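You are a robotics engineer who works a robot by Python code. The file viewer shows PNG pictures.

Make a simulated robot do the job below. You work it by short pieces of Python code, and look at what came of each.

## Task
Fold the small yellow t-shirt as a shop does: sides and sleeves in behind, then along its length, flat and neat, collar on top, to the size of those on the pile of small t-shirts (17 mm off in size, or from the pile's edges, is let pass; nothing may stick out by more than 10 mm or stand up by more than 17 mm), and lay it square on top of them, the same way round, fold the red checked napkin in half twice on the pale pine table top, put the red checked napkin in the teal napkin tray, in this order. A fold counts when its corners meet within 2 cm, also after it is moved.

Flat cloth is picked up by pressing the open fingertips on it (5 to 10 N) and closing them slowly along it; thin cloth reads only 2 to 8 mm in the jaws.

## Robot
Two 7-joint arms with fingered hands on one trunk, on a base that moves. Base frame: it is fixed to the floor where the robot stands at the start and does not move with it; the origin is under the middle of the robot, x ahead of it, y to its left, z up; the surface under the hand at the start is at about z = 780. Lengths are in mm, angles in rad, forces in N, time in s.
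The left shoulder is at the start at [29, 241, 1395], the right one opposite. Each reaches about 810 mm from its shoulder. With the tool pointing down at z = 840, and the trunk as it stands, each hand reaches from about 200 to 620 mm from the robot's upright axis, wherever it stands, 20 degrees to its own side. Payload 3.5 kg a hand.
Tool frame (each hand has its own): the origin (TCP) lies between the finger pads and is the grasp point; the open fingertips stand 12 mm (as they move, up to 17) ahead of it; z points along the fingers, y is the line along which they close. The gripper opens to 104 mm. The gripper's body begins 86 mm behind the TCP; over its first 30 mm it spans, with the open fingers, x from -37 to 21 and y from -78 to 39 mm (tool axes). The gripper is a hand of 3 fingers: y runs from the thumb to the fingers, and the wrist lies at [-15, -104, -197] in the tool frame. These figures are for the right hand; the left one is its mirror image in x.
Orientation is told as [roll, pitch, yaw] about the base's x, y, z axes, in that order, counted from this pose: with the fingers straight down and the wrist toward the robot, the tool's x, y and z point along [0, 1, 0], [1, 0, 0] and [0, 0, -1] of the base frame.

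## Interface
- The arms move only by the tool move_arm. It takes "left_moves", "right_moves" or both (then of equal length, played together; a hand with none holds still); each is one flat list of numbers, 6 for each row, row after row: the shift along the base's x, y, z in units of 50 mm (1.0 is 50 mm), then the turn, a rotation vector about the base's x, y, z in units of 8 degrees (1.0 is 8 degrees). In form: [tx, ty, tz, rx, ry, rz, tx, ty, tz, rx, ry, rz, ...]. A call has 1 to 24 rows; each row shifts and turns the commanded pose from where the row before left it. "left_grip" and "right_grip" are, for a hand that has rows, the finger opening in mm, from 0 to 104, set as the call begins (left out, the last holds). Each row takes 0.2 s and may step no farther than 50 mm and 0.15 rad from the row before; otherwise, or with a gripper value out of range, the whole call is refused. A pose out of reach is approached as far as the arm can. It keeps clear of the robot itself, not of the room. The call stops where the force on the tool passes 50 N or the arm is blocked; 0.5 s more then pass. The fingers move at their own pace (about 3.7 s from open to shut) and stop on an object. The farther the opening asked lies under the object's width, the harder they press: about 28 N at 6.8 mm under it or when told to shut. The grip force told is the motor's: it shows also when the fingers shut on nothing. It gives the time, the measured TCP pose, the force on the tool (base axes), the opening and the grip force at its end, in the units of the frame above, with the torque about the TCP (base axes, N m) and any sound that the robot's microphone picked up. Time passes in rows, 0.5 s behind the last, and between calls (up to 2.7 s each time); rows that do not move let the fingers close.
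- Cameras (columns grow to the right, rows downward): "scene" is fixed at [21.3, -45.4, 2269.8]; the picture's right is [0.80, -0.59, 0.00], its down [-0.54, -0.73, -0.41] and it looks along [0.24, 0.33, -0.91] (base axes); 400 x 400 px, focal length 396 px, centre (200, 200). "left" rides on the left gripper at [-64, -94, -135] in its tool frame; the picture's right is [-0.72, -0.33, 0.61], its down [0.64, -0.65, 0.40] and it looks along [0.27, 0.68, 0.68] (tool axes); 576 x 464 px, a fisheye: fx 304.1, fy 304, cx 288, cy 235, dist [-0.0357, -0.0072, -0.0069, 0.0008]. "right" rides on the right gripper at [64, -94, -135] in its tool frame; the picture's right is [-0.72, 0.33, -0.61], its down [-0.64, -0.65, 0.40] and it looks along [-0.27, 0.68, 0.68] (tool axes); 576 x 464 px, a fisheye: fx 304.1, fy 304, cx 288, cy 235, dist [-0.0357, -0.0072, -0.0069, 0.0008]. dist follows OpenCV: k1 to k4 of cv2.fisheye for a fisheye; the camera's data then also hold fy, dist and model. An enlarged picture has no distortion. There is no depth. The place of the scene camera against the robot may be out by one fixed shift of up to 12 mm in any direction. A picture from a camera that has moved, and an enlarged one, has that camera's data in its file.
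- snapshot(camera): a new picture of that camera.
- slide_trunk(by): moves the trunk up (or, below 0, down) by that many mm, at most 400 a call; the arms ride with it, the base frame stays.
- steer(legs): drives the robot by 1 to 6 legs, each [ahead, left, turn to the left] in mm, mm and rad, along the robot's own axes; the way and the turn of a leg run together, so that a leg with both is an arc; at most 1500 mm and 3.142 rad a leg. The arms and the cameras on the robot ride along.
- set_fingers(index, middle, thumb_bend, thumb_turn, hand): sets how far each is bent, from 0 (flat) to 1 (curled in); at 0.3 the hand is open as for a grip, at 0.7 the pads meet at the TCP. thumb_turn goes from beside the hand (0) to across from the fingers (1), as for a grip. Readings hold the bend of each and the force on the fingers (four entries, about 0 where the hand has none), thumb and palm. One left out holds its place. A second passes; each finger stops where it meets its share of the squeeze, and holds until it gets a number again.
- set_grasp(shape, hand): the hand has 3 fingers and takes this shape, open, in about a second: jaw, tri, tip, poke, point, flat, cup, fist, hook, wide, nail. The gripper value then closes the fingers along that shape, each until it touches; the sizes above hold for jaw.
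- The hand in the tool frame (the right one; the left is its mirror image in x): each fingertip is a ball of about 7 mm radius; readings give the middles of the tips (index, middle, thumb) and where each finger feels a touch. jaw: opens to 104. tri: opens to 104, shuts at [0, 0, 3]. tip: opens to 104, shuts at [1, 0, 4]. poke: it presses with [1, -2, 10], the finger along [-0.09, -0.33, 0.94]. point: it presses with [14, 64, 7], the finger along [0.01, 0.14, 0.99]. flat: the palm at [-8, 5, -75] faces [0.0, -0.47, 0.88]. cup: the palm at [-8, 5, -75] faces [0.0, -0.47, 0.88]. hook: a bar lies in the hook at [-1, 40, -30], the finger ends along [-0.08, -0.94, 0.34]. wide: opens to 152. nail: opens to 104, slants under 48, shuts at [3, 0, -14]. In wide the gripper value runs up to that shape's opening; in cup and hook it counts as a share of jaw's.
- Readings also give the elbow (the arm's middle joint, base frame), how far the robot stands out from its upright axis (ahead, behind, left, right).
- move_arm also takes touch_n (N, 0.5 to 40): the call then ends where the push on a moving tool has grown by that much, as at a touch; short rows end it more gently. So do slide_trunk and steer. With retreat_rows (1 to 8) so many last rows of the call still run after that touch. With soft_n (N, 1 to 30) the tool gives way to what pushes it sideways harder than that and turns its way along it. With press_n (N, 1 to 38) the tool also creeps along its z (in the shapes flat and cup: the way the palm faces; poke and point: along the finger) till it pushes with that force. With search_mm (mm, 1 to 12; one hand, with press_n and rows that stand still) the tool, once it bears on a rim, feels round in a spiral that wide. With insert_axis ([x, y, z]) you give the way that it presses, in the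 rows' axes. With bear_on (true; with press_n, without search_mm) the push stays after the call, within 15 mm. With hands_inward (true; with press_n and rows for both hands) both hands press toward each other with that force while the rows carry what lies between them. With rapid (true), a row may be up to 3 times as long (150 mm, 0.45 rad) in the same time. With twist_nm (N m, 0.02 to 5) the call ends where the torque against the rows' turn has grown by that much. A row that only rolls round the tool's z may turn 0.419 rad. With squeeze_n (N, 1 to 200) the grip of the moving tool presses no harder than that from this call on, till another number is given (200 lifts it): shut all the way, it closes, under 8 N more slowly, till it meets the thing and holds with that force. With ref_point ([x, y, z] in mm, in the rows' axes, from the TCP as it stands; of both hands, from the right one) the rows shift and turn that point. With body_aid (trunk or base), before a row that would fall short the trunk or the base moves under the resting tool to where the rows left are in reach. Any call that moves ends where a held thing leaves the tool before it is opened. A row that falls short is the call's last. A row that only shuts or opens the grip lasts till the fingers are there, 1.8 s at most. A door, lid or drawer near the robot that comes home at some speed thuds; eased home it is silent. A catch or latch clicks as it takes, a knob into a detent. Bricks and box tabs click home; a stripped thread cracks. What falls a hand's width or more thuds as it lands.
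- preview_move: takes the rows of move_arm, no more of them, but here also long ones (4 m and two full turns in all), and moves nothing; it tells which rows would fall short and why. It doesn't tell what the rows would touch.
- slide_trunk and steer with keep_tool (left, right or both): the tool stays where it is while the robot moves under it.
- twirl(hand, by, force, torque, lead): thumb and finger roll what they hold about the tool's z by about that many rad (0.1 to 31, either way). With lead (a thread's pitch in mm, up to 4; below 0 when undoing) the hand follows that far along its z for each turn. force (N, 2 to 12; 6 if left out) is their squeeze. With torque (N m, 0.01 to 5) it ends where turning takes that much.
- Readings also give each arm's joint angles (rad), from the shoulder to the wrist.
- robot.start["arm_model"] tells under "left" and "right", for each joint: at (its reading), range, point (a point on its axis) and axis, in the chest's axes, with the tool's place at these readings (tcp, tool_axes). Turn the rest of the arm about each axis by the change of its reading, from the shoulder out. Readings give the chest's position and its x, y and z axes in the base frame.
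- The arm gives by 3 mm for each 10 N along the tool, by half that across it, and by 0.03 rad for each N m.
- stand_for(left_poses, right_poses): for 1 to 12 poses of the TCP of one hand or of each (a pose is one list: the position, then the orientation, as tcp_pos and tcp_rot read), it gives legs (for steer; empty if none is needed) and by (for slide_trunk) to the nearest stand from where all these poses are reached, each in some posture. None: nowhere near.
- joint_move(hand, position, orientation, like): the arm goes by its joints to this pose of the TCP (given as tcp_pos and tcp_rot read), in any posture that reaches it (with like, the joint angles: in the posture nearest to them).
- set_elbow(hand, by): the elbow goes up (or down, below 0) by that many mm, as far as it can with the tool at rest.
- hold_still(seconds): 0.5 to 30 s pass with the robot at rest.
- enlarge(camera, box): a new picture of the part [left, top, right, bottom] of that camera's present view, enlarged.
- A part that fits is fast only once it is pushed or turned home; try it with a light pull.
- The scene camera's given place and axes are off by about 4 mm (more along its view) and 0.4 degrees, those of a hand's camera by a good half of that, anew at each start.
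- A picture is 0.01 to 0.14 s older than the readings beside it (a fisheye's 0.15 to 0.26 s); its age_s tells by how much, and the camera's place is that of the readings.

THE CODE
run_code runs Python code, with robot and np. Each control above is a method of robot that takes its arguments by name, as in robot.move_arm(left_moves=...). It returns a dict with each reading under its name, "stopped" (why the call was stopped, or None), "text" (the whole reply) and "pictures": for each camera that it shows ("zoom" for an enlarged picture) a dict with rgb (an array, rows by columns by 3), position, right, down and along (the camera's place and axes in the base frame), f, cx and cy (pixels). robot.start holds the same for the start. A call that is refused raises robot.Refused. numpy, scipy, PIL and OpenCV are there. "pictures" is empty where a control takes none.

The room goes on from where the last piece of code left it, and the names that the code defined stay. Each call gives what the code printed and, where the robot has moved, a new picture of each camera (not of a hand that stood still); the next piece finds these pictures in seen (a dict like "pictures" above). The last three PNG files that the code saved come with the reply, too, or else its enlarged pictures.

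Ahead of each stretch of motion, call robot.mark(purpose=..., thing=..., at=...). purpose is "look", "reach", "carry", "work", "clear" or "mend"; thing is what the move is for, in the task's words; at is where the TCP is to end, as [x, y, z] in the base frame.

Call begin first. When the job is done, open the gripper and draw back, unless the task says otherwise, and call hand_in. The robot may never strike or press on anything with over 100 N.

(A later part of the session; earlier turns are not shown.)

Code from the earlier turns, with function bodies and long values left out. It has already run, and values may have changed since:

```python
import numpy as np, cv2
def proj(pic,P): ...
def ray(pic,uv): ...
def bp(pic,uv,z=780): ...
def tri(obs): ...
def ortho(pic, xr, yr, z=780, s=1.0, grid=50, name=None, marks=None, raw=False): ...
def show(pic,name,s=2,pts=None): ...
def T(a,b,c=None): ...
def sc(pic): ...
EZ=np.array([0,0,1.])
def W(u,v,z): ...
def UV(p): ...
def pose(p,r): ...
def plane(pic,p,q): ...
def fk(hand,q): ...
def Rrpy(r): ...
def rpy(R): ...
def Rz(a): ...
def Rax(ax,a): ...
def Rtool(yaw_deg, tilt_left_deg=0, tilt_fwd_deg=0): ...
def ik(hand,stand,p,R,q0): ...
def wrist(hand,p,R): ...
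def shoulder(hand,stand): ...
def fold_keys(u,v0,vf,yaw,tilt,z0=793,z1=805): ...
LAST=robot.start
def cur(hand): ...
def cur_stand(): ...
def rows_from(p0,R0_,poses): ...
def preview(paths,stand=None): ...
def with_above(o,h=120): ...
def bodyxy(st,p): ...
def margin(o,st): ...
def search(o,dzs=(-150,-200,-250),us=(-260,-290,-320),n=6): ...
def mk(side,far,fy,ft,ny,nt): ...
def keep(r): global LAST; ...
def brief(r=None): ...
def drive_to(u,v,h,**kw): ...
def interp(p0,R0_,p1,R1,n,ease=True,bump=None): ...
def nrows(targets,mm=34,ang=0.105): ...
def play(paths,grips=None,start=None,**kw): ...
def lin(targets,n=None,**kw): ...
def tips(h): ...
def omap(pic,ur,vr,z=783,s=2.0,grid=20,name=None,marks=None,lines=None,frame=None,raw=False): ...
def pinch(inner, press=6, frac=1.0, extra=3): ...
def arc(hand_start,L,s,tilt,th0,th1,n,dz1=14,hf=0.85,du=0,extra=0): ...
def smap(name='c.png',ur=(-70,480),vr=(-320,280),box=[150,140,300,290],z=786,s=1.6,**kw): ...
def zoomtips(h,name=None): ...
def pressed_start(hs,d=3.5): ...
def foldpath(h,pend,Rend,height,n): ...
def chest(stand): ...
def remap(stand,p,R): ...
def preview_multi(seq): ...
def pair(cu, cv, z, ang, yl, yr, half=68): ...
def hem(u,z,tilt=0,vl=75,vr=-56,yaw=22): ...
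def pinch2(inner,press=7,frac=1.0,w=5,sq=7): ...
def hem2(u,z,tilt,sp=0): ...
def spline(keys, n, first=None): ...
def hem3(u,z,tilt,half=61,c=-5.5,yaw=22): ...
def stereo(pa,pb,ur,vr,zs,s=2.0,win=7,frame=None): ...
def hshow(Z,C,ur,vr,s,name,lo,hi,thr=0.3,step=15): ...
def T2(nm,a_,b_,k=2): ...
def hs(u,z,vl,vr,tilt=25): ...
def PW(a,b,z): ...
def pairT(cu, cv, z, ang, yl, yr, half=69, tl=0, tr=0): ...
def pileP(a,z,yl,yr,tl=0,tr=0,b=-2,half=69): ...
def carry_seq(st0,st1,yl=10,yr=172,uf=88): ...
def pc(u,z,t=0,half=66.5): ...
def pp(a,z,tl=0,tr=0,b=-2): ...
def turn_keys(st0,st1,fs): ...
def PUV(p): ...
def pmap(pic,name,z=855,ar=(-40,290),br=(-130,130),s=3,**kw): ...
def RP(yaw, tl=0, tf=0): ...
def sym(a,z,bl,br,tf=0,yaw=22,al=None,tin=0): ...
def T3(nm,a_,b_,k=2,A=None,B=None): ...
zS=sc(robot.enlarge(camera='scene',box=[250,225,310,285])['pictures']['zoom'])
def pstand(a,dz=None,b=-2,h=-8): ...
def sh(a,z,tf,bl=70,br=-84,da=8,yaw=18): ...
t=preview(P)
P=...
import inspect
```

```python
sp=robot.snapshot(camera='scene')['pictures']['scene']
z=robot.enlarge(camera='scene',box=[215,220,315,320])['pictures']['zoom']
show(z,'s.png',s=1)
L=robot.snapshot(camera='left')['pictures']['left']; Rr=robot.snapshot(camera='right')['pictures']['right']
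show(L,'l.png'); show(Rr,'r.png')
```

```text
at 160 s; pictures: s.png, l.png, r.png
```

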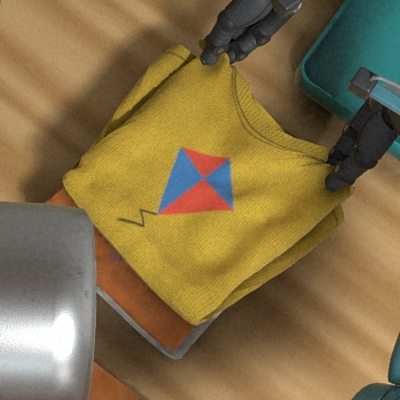

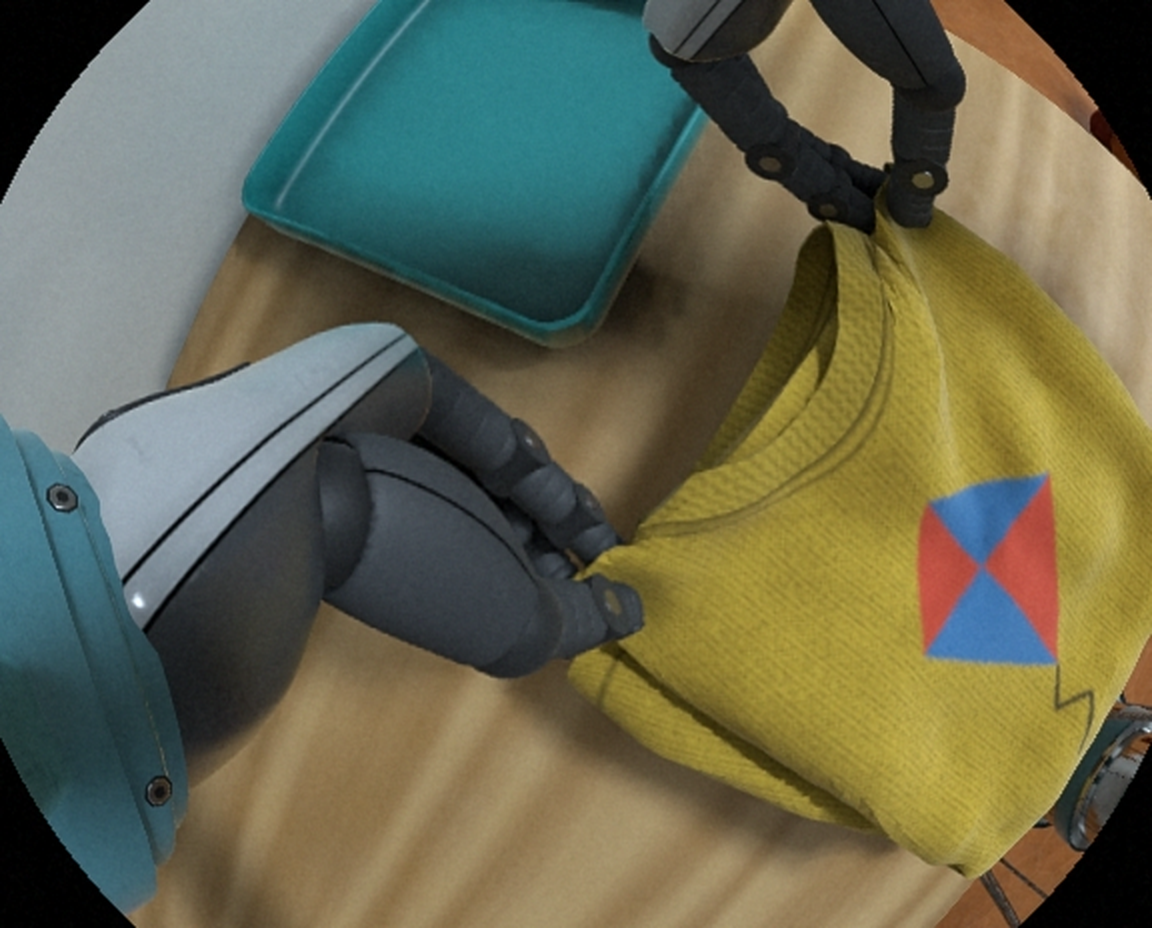

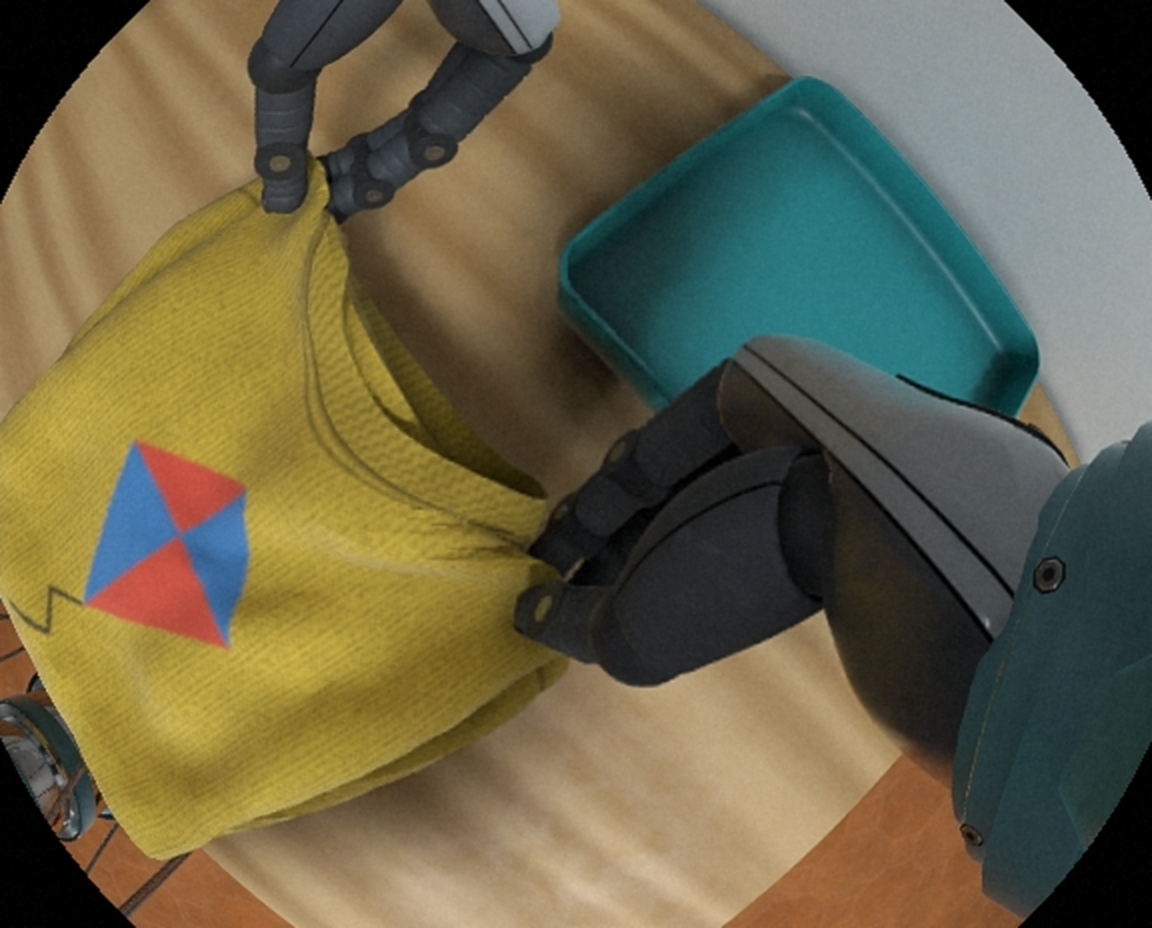

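```python
pmap(sc(z),'m.png',z=855,ar=(-60,290),br=(-140,140))
st=pstand(-420)
print(st, PUV(W(*cur_stand()[:2],0)))
print(preview({h:[sh(200,950,10)[h]] for h in ('left','right')}))
```

```text
(np.float64(-423.1967155318298), np.float64(-222.84695058838008), -8, -204.5999999999999) [-300.05121725   -2.83496514]
every row is in reach
at 160 s; pictures: scene, m.png
```

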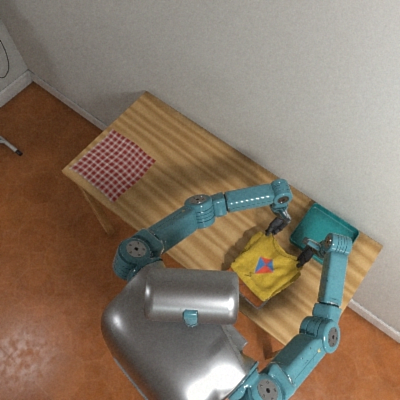

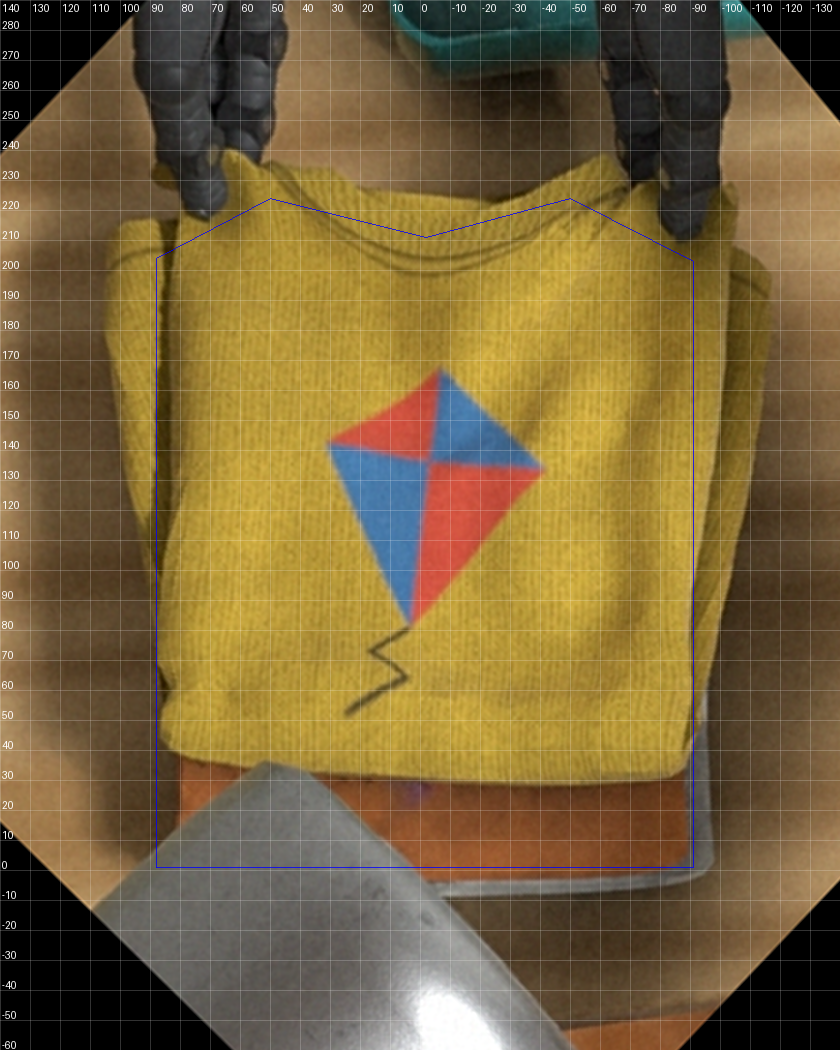

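```python
robot.mark(purpose='mend',thing='small yellow t-shirt',at=[float(x) for x in PW(20,-7,878)])
P=spline([sh(226,900,30),sh(196,952,10)],8)
r=play(P)
brief()
L=robot.snapshot(camera='left')['pictures']['left']; Rr=robot.snapshot(camera='right')['pictures']['right']
show(L,'l.png'); show(Rr,'r.png')
z=robot.enlarge(camera='scene',box=[215,215,325,325])['pictures']['zoom']; show(z,'s.png',s=2)
```

```text
t 162.0 stopped: None stand [-304.7 -240.4   -8.2 -205. ]
  left uv [ 197.2 -236.9] z 953.0 rot [ -3.1   9.  -10.8] F [-0.1, -0.1, 0.0] w 1.9 gf 8.9 elbow [56. 56.] 1044.0 q [ 1.12  0.41 -0.92  1.88  0.78 -1.69  0.79]
  right uv [ 166.4 -388.7] z 951.9 rot [ 3.   9.5 25. ] F [1.2, 0.4, -0.9] w 1.4 gf 8.9 elbow [ -48. -628.] 1039.0 q [ 1.09  0.45 -0.89  1.94  0.79 -1.71  0.78]
at 162 s; pictures: scene, right, left, l.png, r.png, s.png
```

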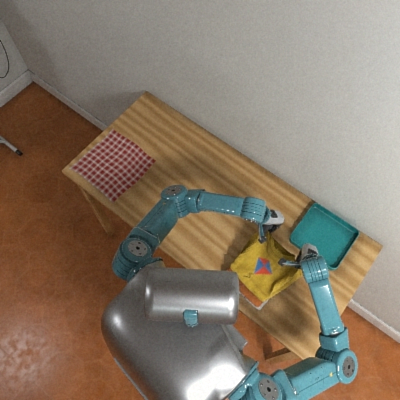

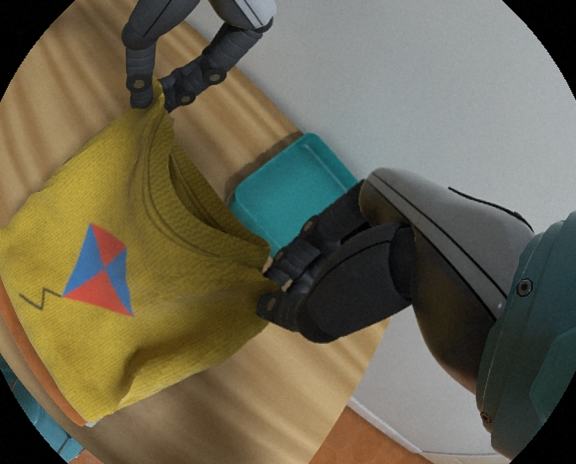

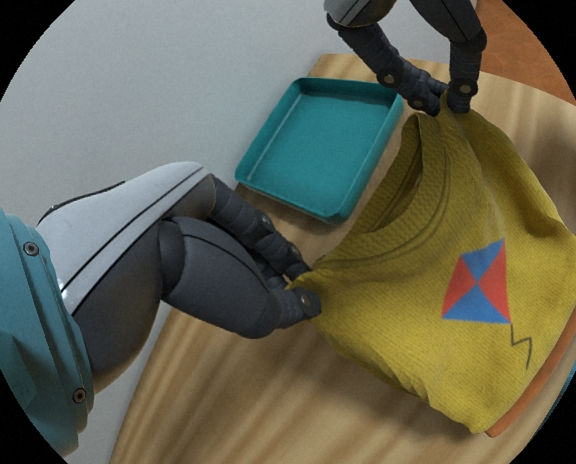

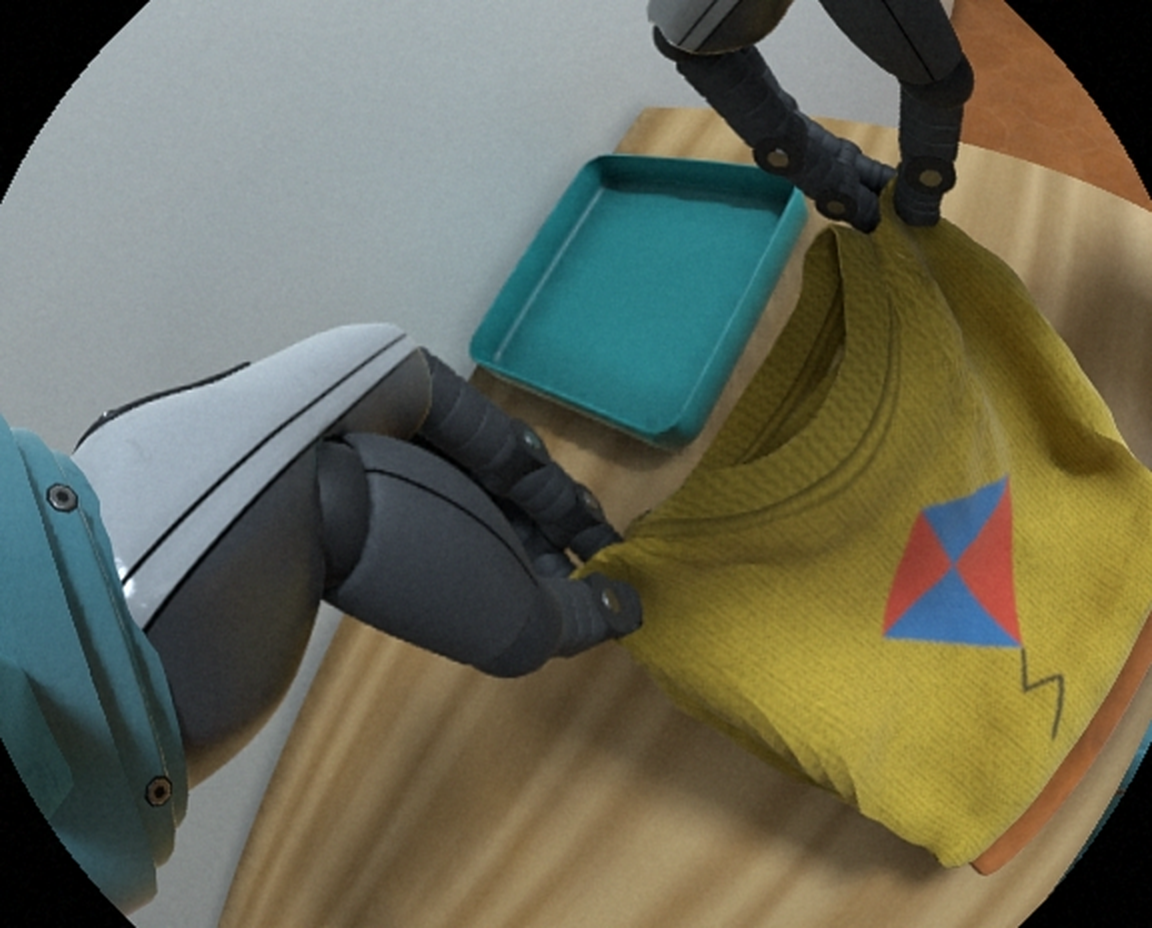

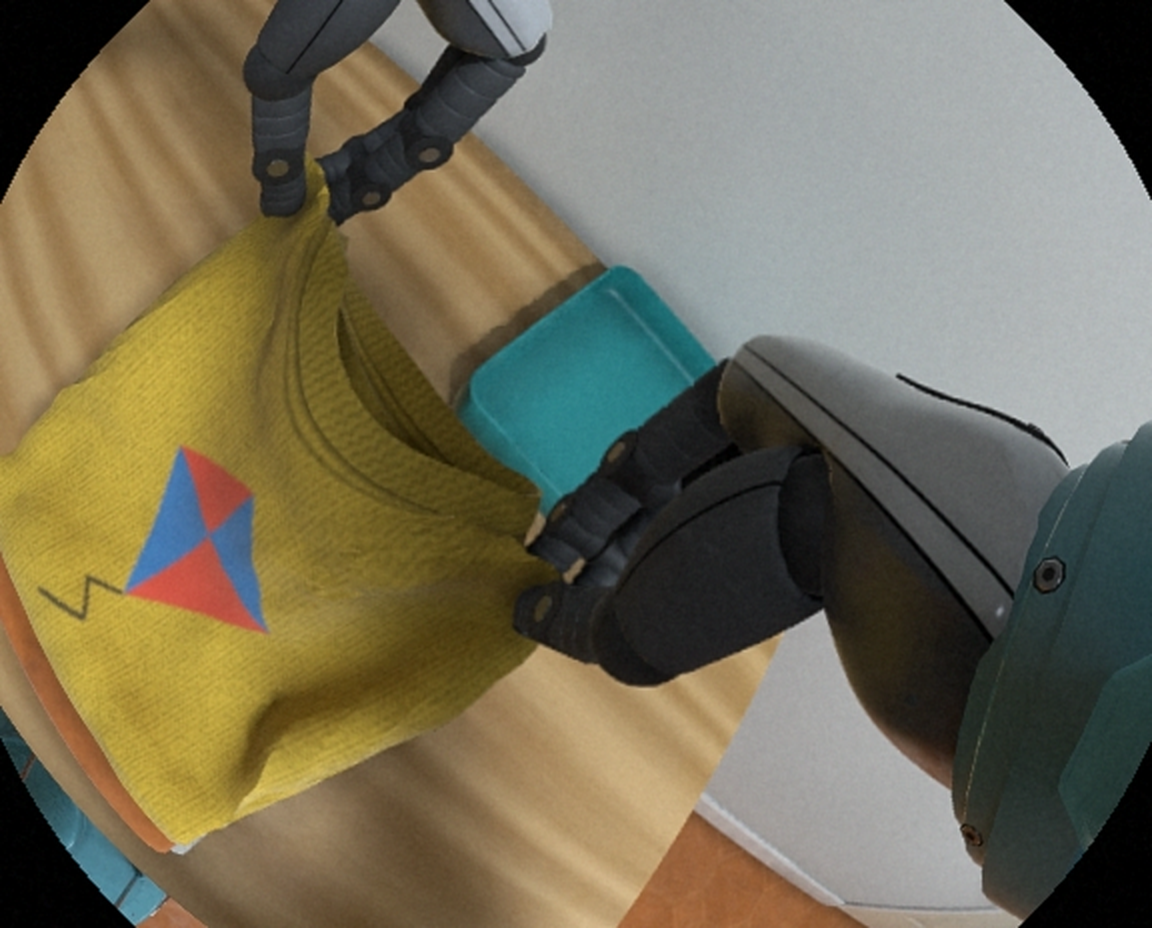

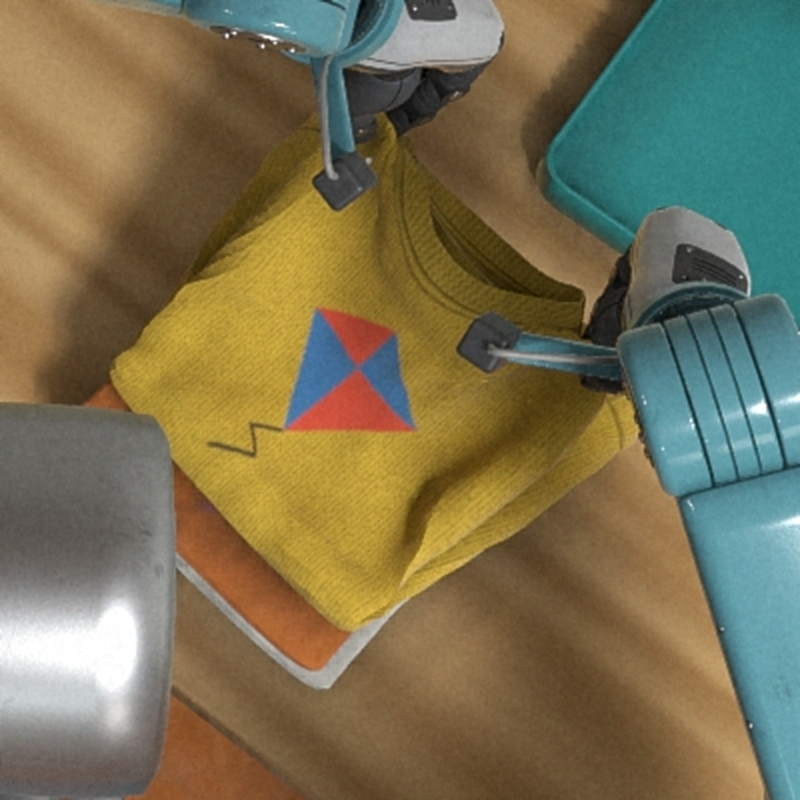

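```python
for aa in (-400,-420,-440):
  for dz in (-205,-170):
    st=pstand(aa,dz); 
    d=aa+300
    seq=[(st,sh(196+d,952+dz+205,10)),(st,sh(50,925,-12)),(st,sh(30,900,-25)),(st,sh(12,880,-35))]
    print(aa,dz,preview_multi(seq)[:400])
```

```text
-400 -205 every row is in reach
-400 -170 every row is in reach
-420 -205 every row is in reach
-420 -170 every row is in reach
-440 -205 every row is in reach
-440 -170 every row is in reach
at 162 s; pictures: scene
```

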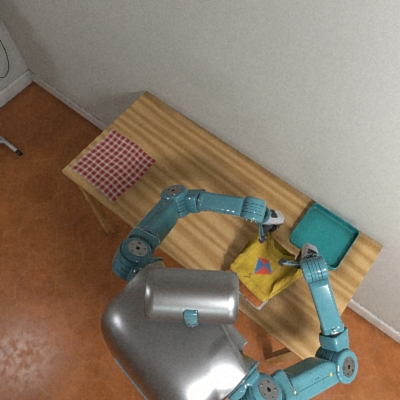

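```python
r=drive_to(*pstand(-400)[:3])
brief()
for h in ('left','right'): print(h,PUV(cur(h)[0]).round(1),cur(h)[0][2])
P=spline([sh(52,930,-12),sh(30,905,-24)],7)
r=play(P)
brief()
L=robot.snapshot(camera='left')['pictures']['left']; Rr=robot.snapshot(camera='right')['pictures']['right']
show(L,'l.png'); show(Rr,'r.png')
z=robot.enlarge(camera='scene',box=[210,215,320,325])['pictures']['zoom']; show(z,'s.png',s=2)
```

```text
t 163.9 stopped: None stand [-405.8 -222.5   -7.9 -204.9]
  left uv [  97.5 -219.8] z 952.7 rot [ -3.1   9.1 -10.6] F [-0.6, -0.4, 0.2] w 1.8 gf 9.3 elbow [-45.  72.] 1044.0 q [ 1.12  0.41 -0.92  1.88  0.78 -1.69  0.79]
  right uv [  68.3 -371.5] z 952.5 rot [ 3.   9.6 25.3] F [1.3, 0.4, -0.1] w 1.4 gf 8.9 elbow [-145. -612.] 1040.0 q [ 1.09  0.45 -0.89  1.93  0.8  -1.71  0.78]
left [95.2 73.5] 952.7
right [ 87.4 -80.8] 952.5
t 165.8 stopped: None stand [-405.9 -222.5   -7.9 -204.9]
  left uv [  32.4 -214.7] z 905.2 rot [  7.8 -22.8 -12.3] F [0.1, -0.2, -1.3] w 1.8 gf 9.2 elbow [-117.  126.] 980.0 q [ 0.79  0.58 -1.28  2.37 -0.17 -1.52  1.04]
  right uv [   2.4 -365.3] z 904.5 rot [ -7.6 -22.5  26.5] F [-0.9, -0.3, -1.1] w 1.4 gf 8.8 elbow [-243. -650.] 979.0 q [ 0.72  0.65 -1.23  2.43 -0.18 -1.5   1.02]
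at 166 s; pictures: scene, right, left, l.png, r.png, s.png
```

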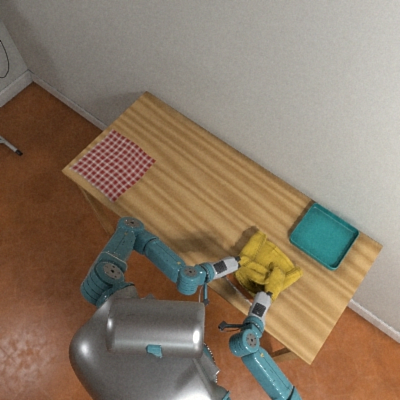

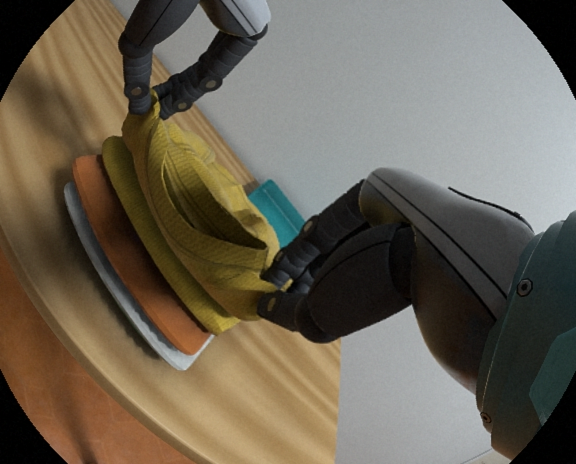

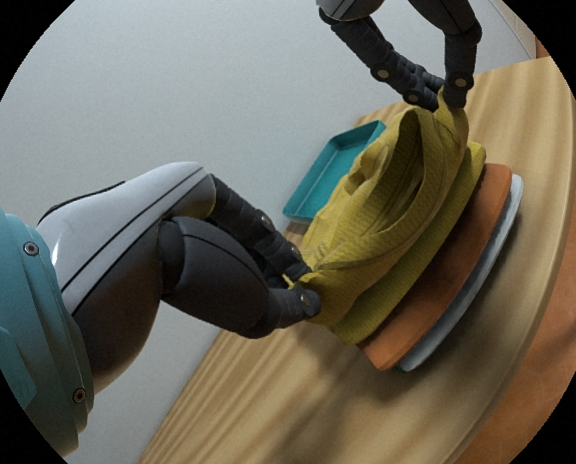

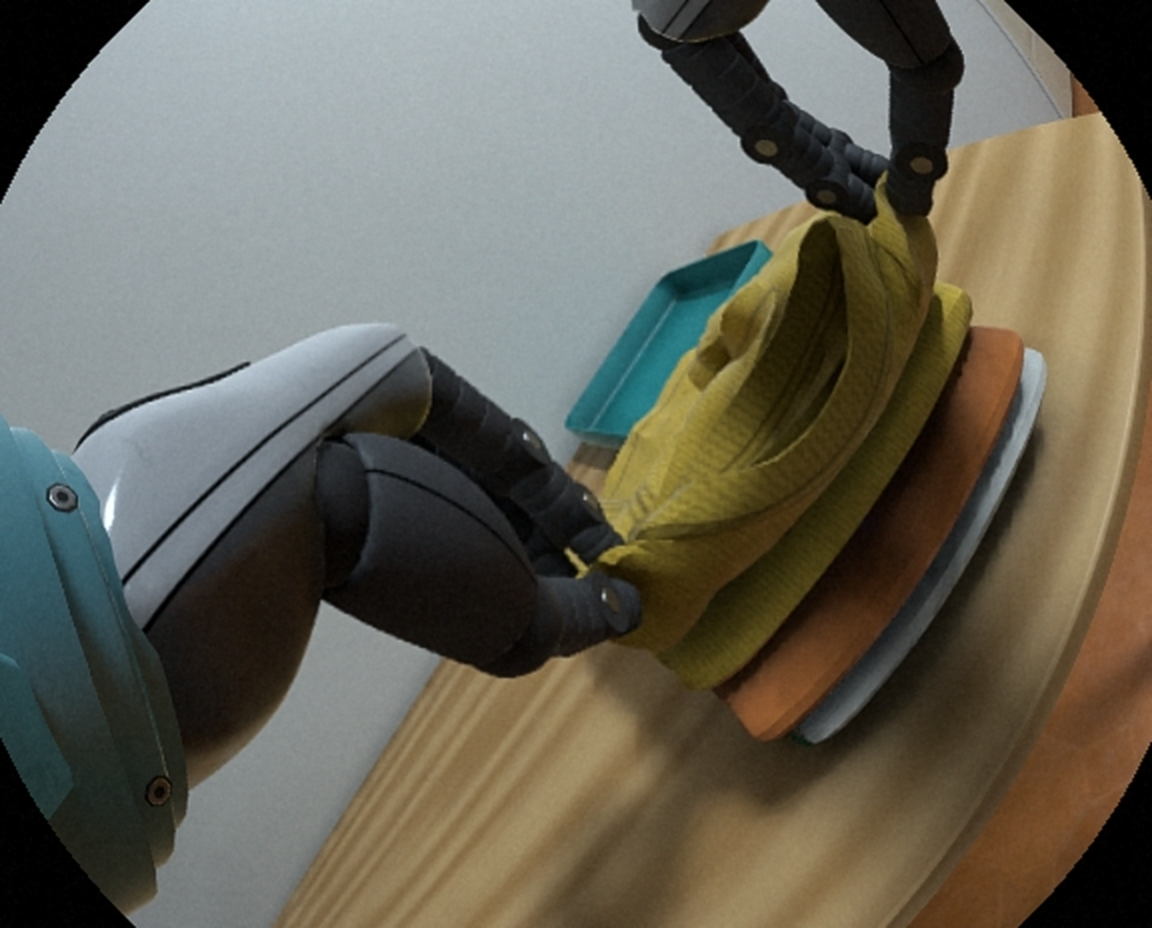

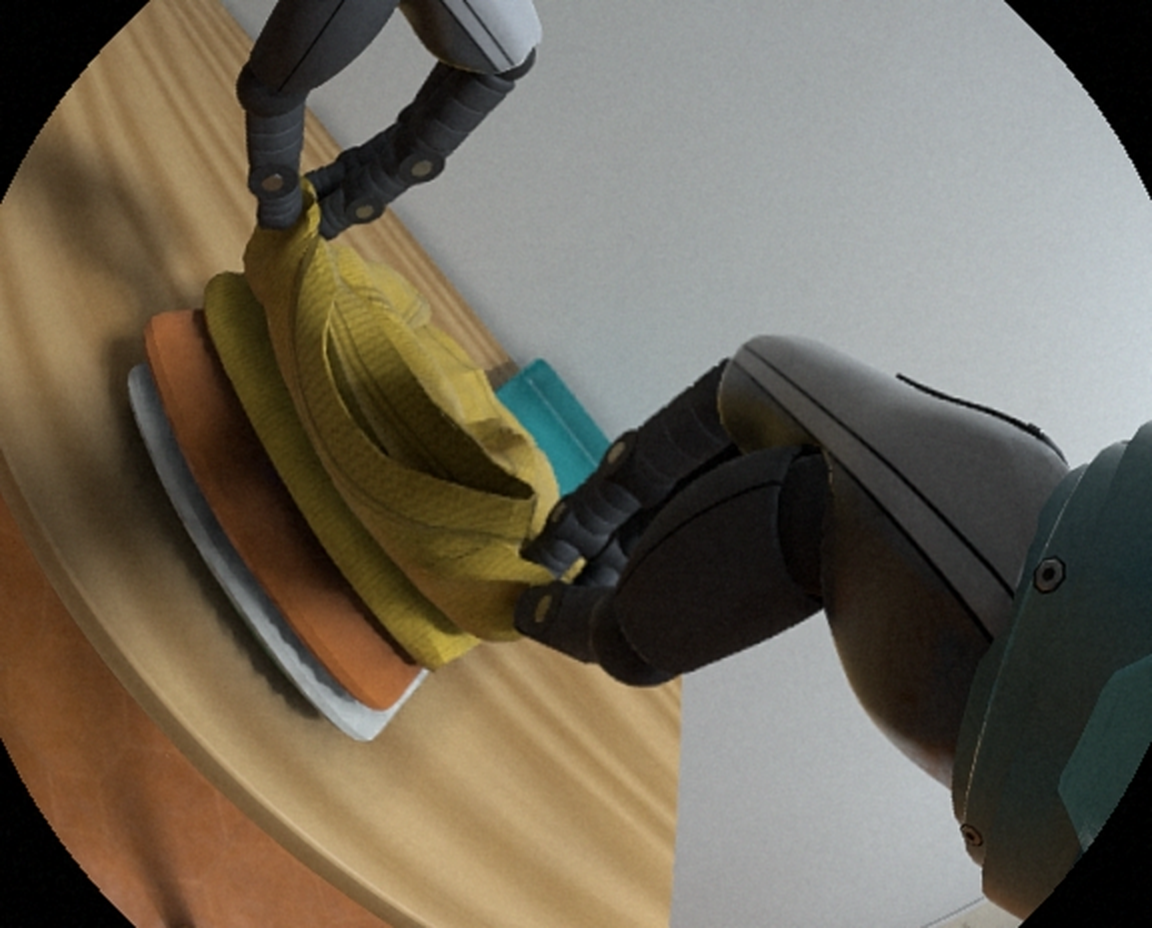

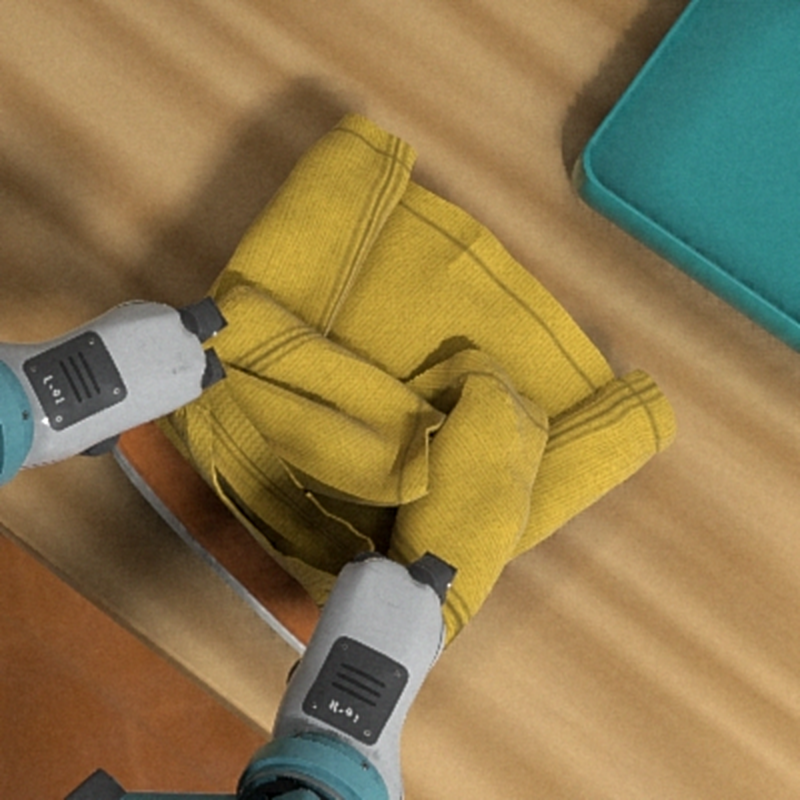

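```python
pmap(sc(z),'m.png',z=850,ar=(-60,270),br=(-140,140))
z2=robot.enlarge(camera='scene',box=[232,226,304,298])['pictures']['zoom']; show(z2,'s.png',s=2)
print(z2['rgb'].shape)
```

```text
(400, 400, 3)
at 166 s; pictures: m.png, s.png
```

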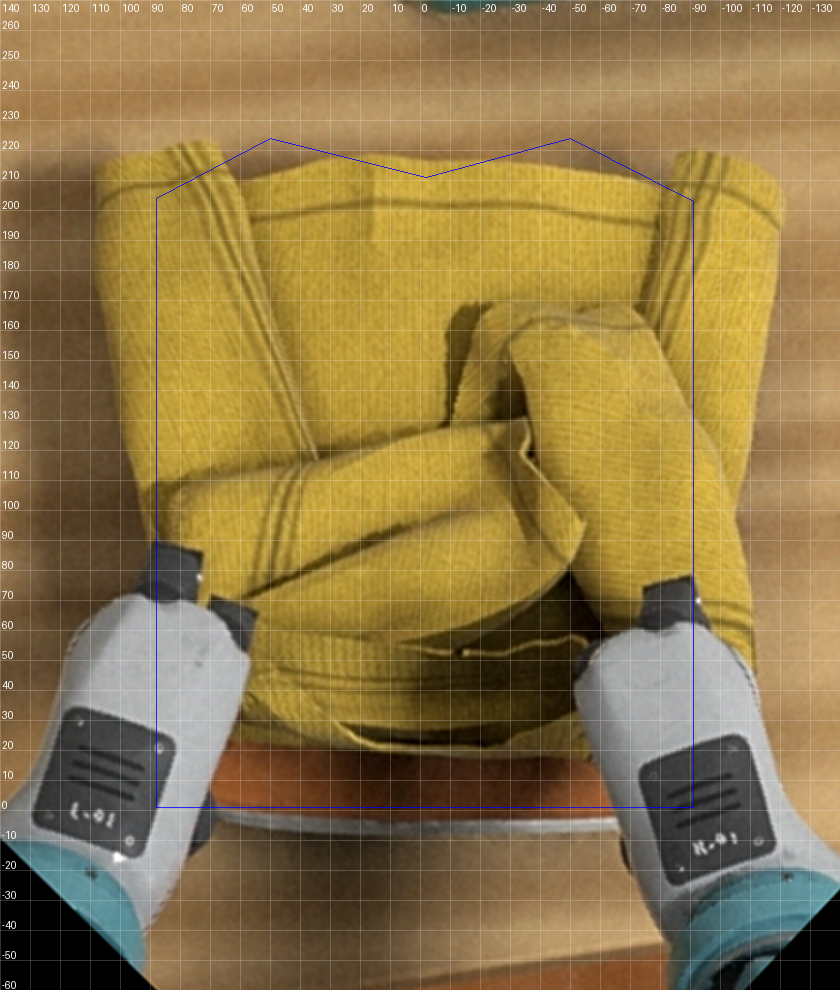

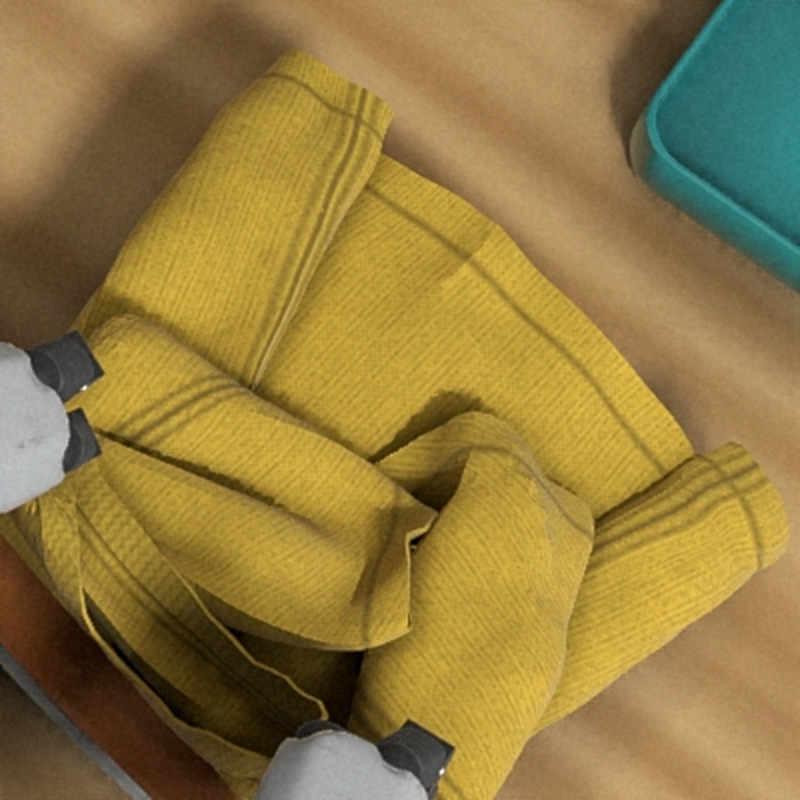

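```python
import os,glob,time
for f in sorted(glob.glob('*.png'),key=os.path.getmtime): print(f,end=' ')
print()
g=globals()
for k,v in list(g.items()):
    if isinstance(v,dict) and 'rgb' in v: print('pic',k,v['rgb'].shape,np.round(v['position']),round(float(v['f'])))
print([k for k,v in g.items() if not k.startswith('_') and not callable(v) and not inspect.ismodule(v)])
```

```text
o_scene.png o_right.png o_left.png left_tips.png right_tips.png c.png a.png b.png l.png r.png m.png s.png 
pic z (400, 400, 3) [  21.  -45. 2270.] 1441
pic z1 (400, 400, 3) [  21.  -45. 2270.] 1056
pic z2 (400, 400, 3) [  21.  -45. 2270.] 2201
pic zr (576, 576, 3) [ 246.  131. 1186.] 583
pic zl (576, 576, 3) [ 413.  472. 1020.] 202
pic zs (400, 400, 3) [  21.  -45. 2270.] 1761
pic za (576, 576, 3) [ 246.  131. 1186.] 300
pic zb (576, 576, 3) [ 210.  273. 1158.] 265
pic Pa (464, 576, 3) [216. 239. 972.] 304
pic Pa_z (576, 576, 3) [216. 239. 972.] 664
pic Pb_z (576, 576, 3) [273. 150. 981.] 600
pic Pl_z (576, 576, 3) [453. 553. 945.] 305
pic sn (576, 576, 3) [222. 282. 984.] 134
pic Pn (464, 576, 3) [ -83.  847. 1016.] 304
pic Pn_r (464, 576, 3) [106. 503. 984.] 304
pic zr_ (576, 576, 3) [ 448.  346. 1019.] 208
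pic zA (576, 576, 3) [ 554.  162. 1033.] 364
pic zB (576, 576, 3) [ 556.   72. 1033.] 364
pic zS (400, 400, 3) [  40.  -52. 2270.] 2641
pic sp (400, 400, 3) [  21.  -45. 2270.] 396
pic L (464, 576, 3) [195. 117. 984.] 304
pic Rr (464, 576, 3) [198.  28. 984.] 304
['robot', 'seen', 'k', 'v', 'z', 'z1', 'z2', 'S', 'zr', 'zl', 'zs', 'TH', 'O', 'EU', 'EV', 'EZ', 'name', 'l', 'r', 'x', 'a', 'b', 'c', 'za', 'zb', 'A', 'e', 'B', 'ra', 'rb', 'd', 'AM', 'h', 'p', 'R', 'pts', 'axs', 'R0', 'CH_R', 'opts', 'n', 'o', 'best', 'dz', 'st', 'ds', 'cl', 'hand', 'w', 'b_', 'LAST', 'sts', 'q', 'Q0', 'tg', 'P', 'P1', 'e1', 'e2', 'G', 'full', 'Pa', 'Pa_z', 'Pb_z', 'nm', 'a_', 'pl', 'pr', 'Pl_z', 'e0', 'rest', 't', 'p0', 'R0_', 'st2', 'pr_', 'pl_', 'sn', 'Aw', 'ang', 'Pn', 'Pn_r', 'uf', 'seq', 'st0', 'st1', 'Rb', 'dz_', 'ua', 'mk_', 'zr_', 'ur', 'vr', 'Z', 'C', 'zA', 'zB', 'Q', 'PA', 'PU', 'PV', 'PO', 'PF', 'zS', 'HALF', 'YL', 'YR', 'lay', 'ks', 'c0', 'a0', 'c1', 'a1', 'a2', 's1', 's2', 's', 'sp', 'L', 'Rr', 'aa', 'f', 'g']
at 166 s; pictures: none, as the robot has not moved
```

```python
pmap(zS,'a.png',z=860,ar=(-20,290),br=(-140,140))
omap(sc(robot.start['pictures']['scene']),(-60,520),(-320,340),z=783,s=1.5,grid=20,name='b.png')
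```

```text
at 166 s; pictures: a.png, b.png
```

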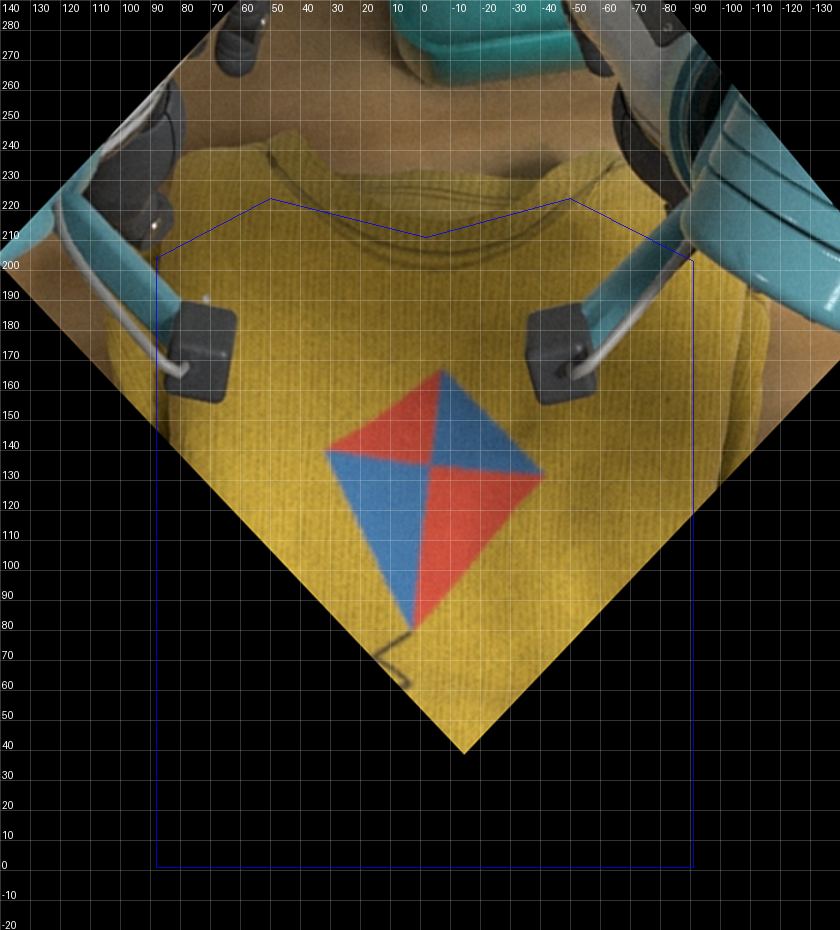

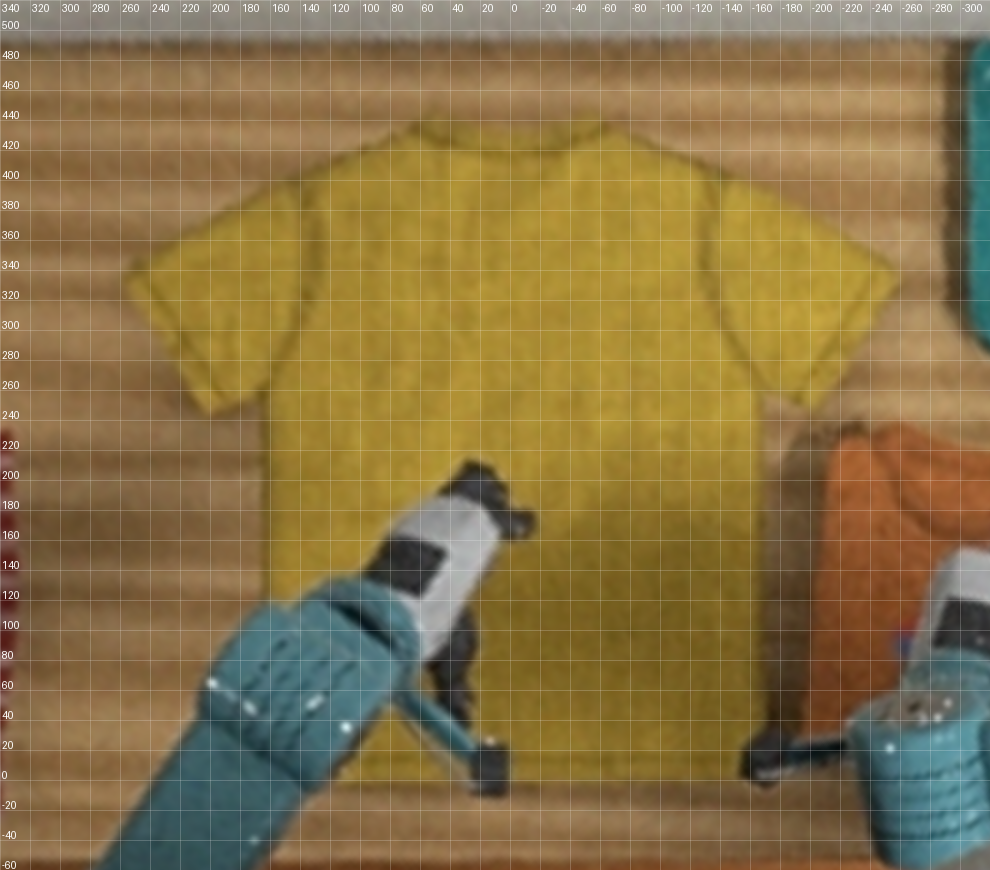

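```python
P=lin(sh(16,884,-35),4)
print(preview(P))
r=play(P)
pr_,Rr_=sh(16,884,-35)['right']
k1={'right':(pr_-Rr_[:,2]*8,Rr_)}
k2={'right':(pr_-Rr_[:,2]*32+12*EZ,Rr_)}
k3={'right':(PW(40,-92,960),RP(20,0,-18))}
k4={'right':(PW(125,-95,955),RP(20,0,0))}
P={'right':[(pr_,Rr_)]*3+spline([k1,k2,k3,k4],11,first={'right':(pr_,Rr_)})['right']}
robot.mark(purpose='mend',thing='small yellow t-shirt',at=[float(x) for x in k4['right'][0]])
r=play(P,grips={'right':40})
brief()
L=robot.snapshot(camera='left')['pictures']['left']; Rr=robot.snapshot(camera='right')['pictures']['right']
show(L,'l.png'); show(Rr,'r.png')
z=robot.enlarge(camera='scene',box=[225,220,315,310])['pictures']['zoom']; show(z,'s.png',s=2)
```

```text
every row is in reach
t 168.5 stopped: None stand [-405.9 -222.5   -7.9 -204.6]
  left uv [  18.8 -211.5] z 883.5 rot [ 12.1 -32.8 -14.6] F [0.2, -0.3, -1.8] w 1.8 gf 8.4 elbow [-145.  140.] 966.0 q [ 0.68  0.62 -1.43  2.33 -0.57 -1.43  1.14]
  right uv [ -25.8 -361.3] z 918.9 rot [-12.2 -32.4  28.7] F [-2.0, -0.5, -1.0] w 40.2 gf 0.0 elbow [-269. -649.] 965.0 q [ 0.62  0.66 -1.35  2.51 -0.55 -1.52  1.03]
at 169 s; pictures: scene, right, left, l.png, r.png, s.png
```

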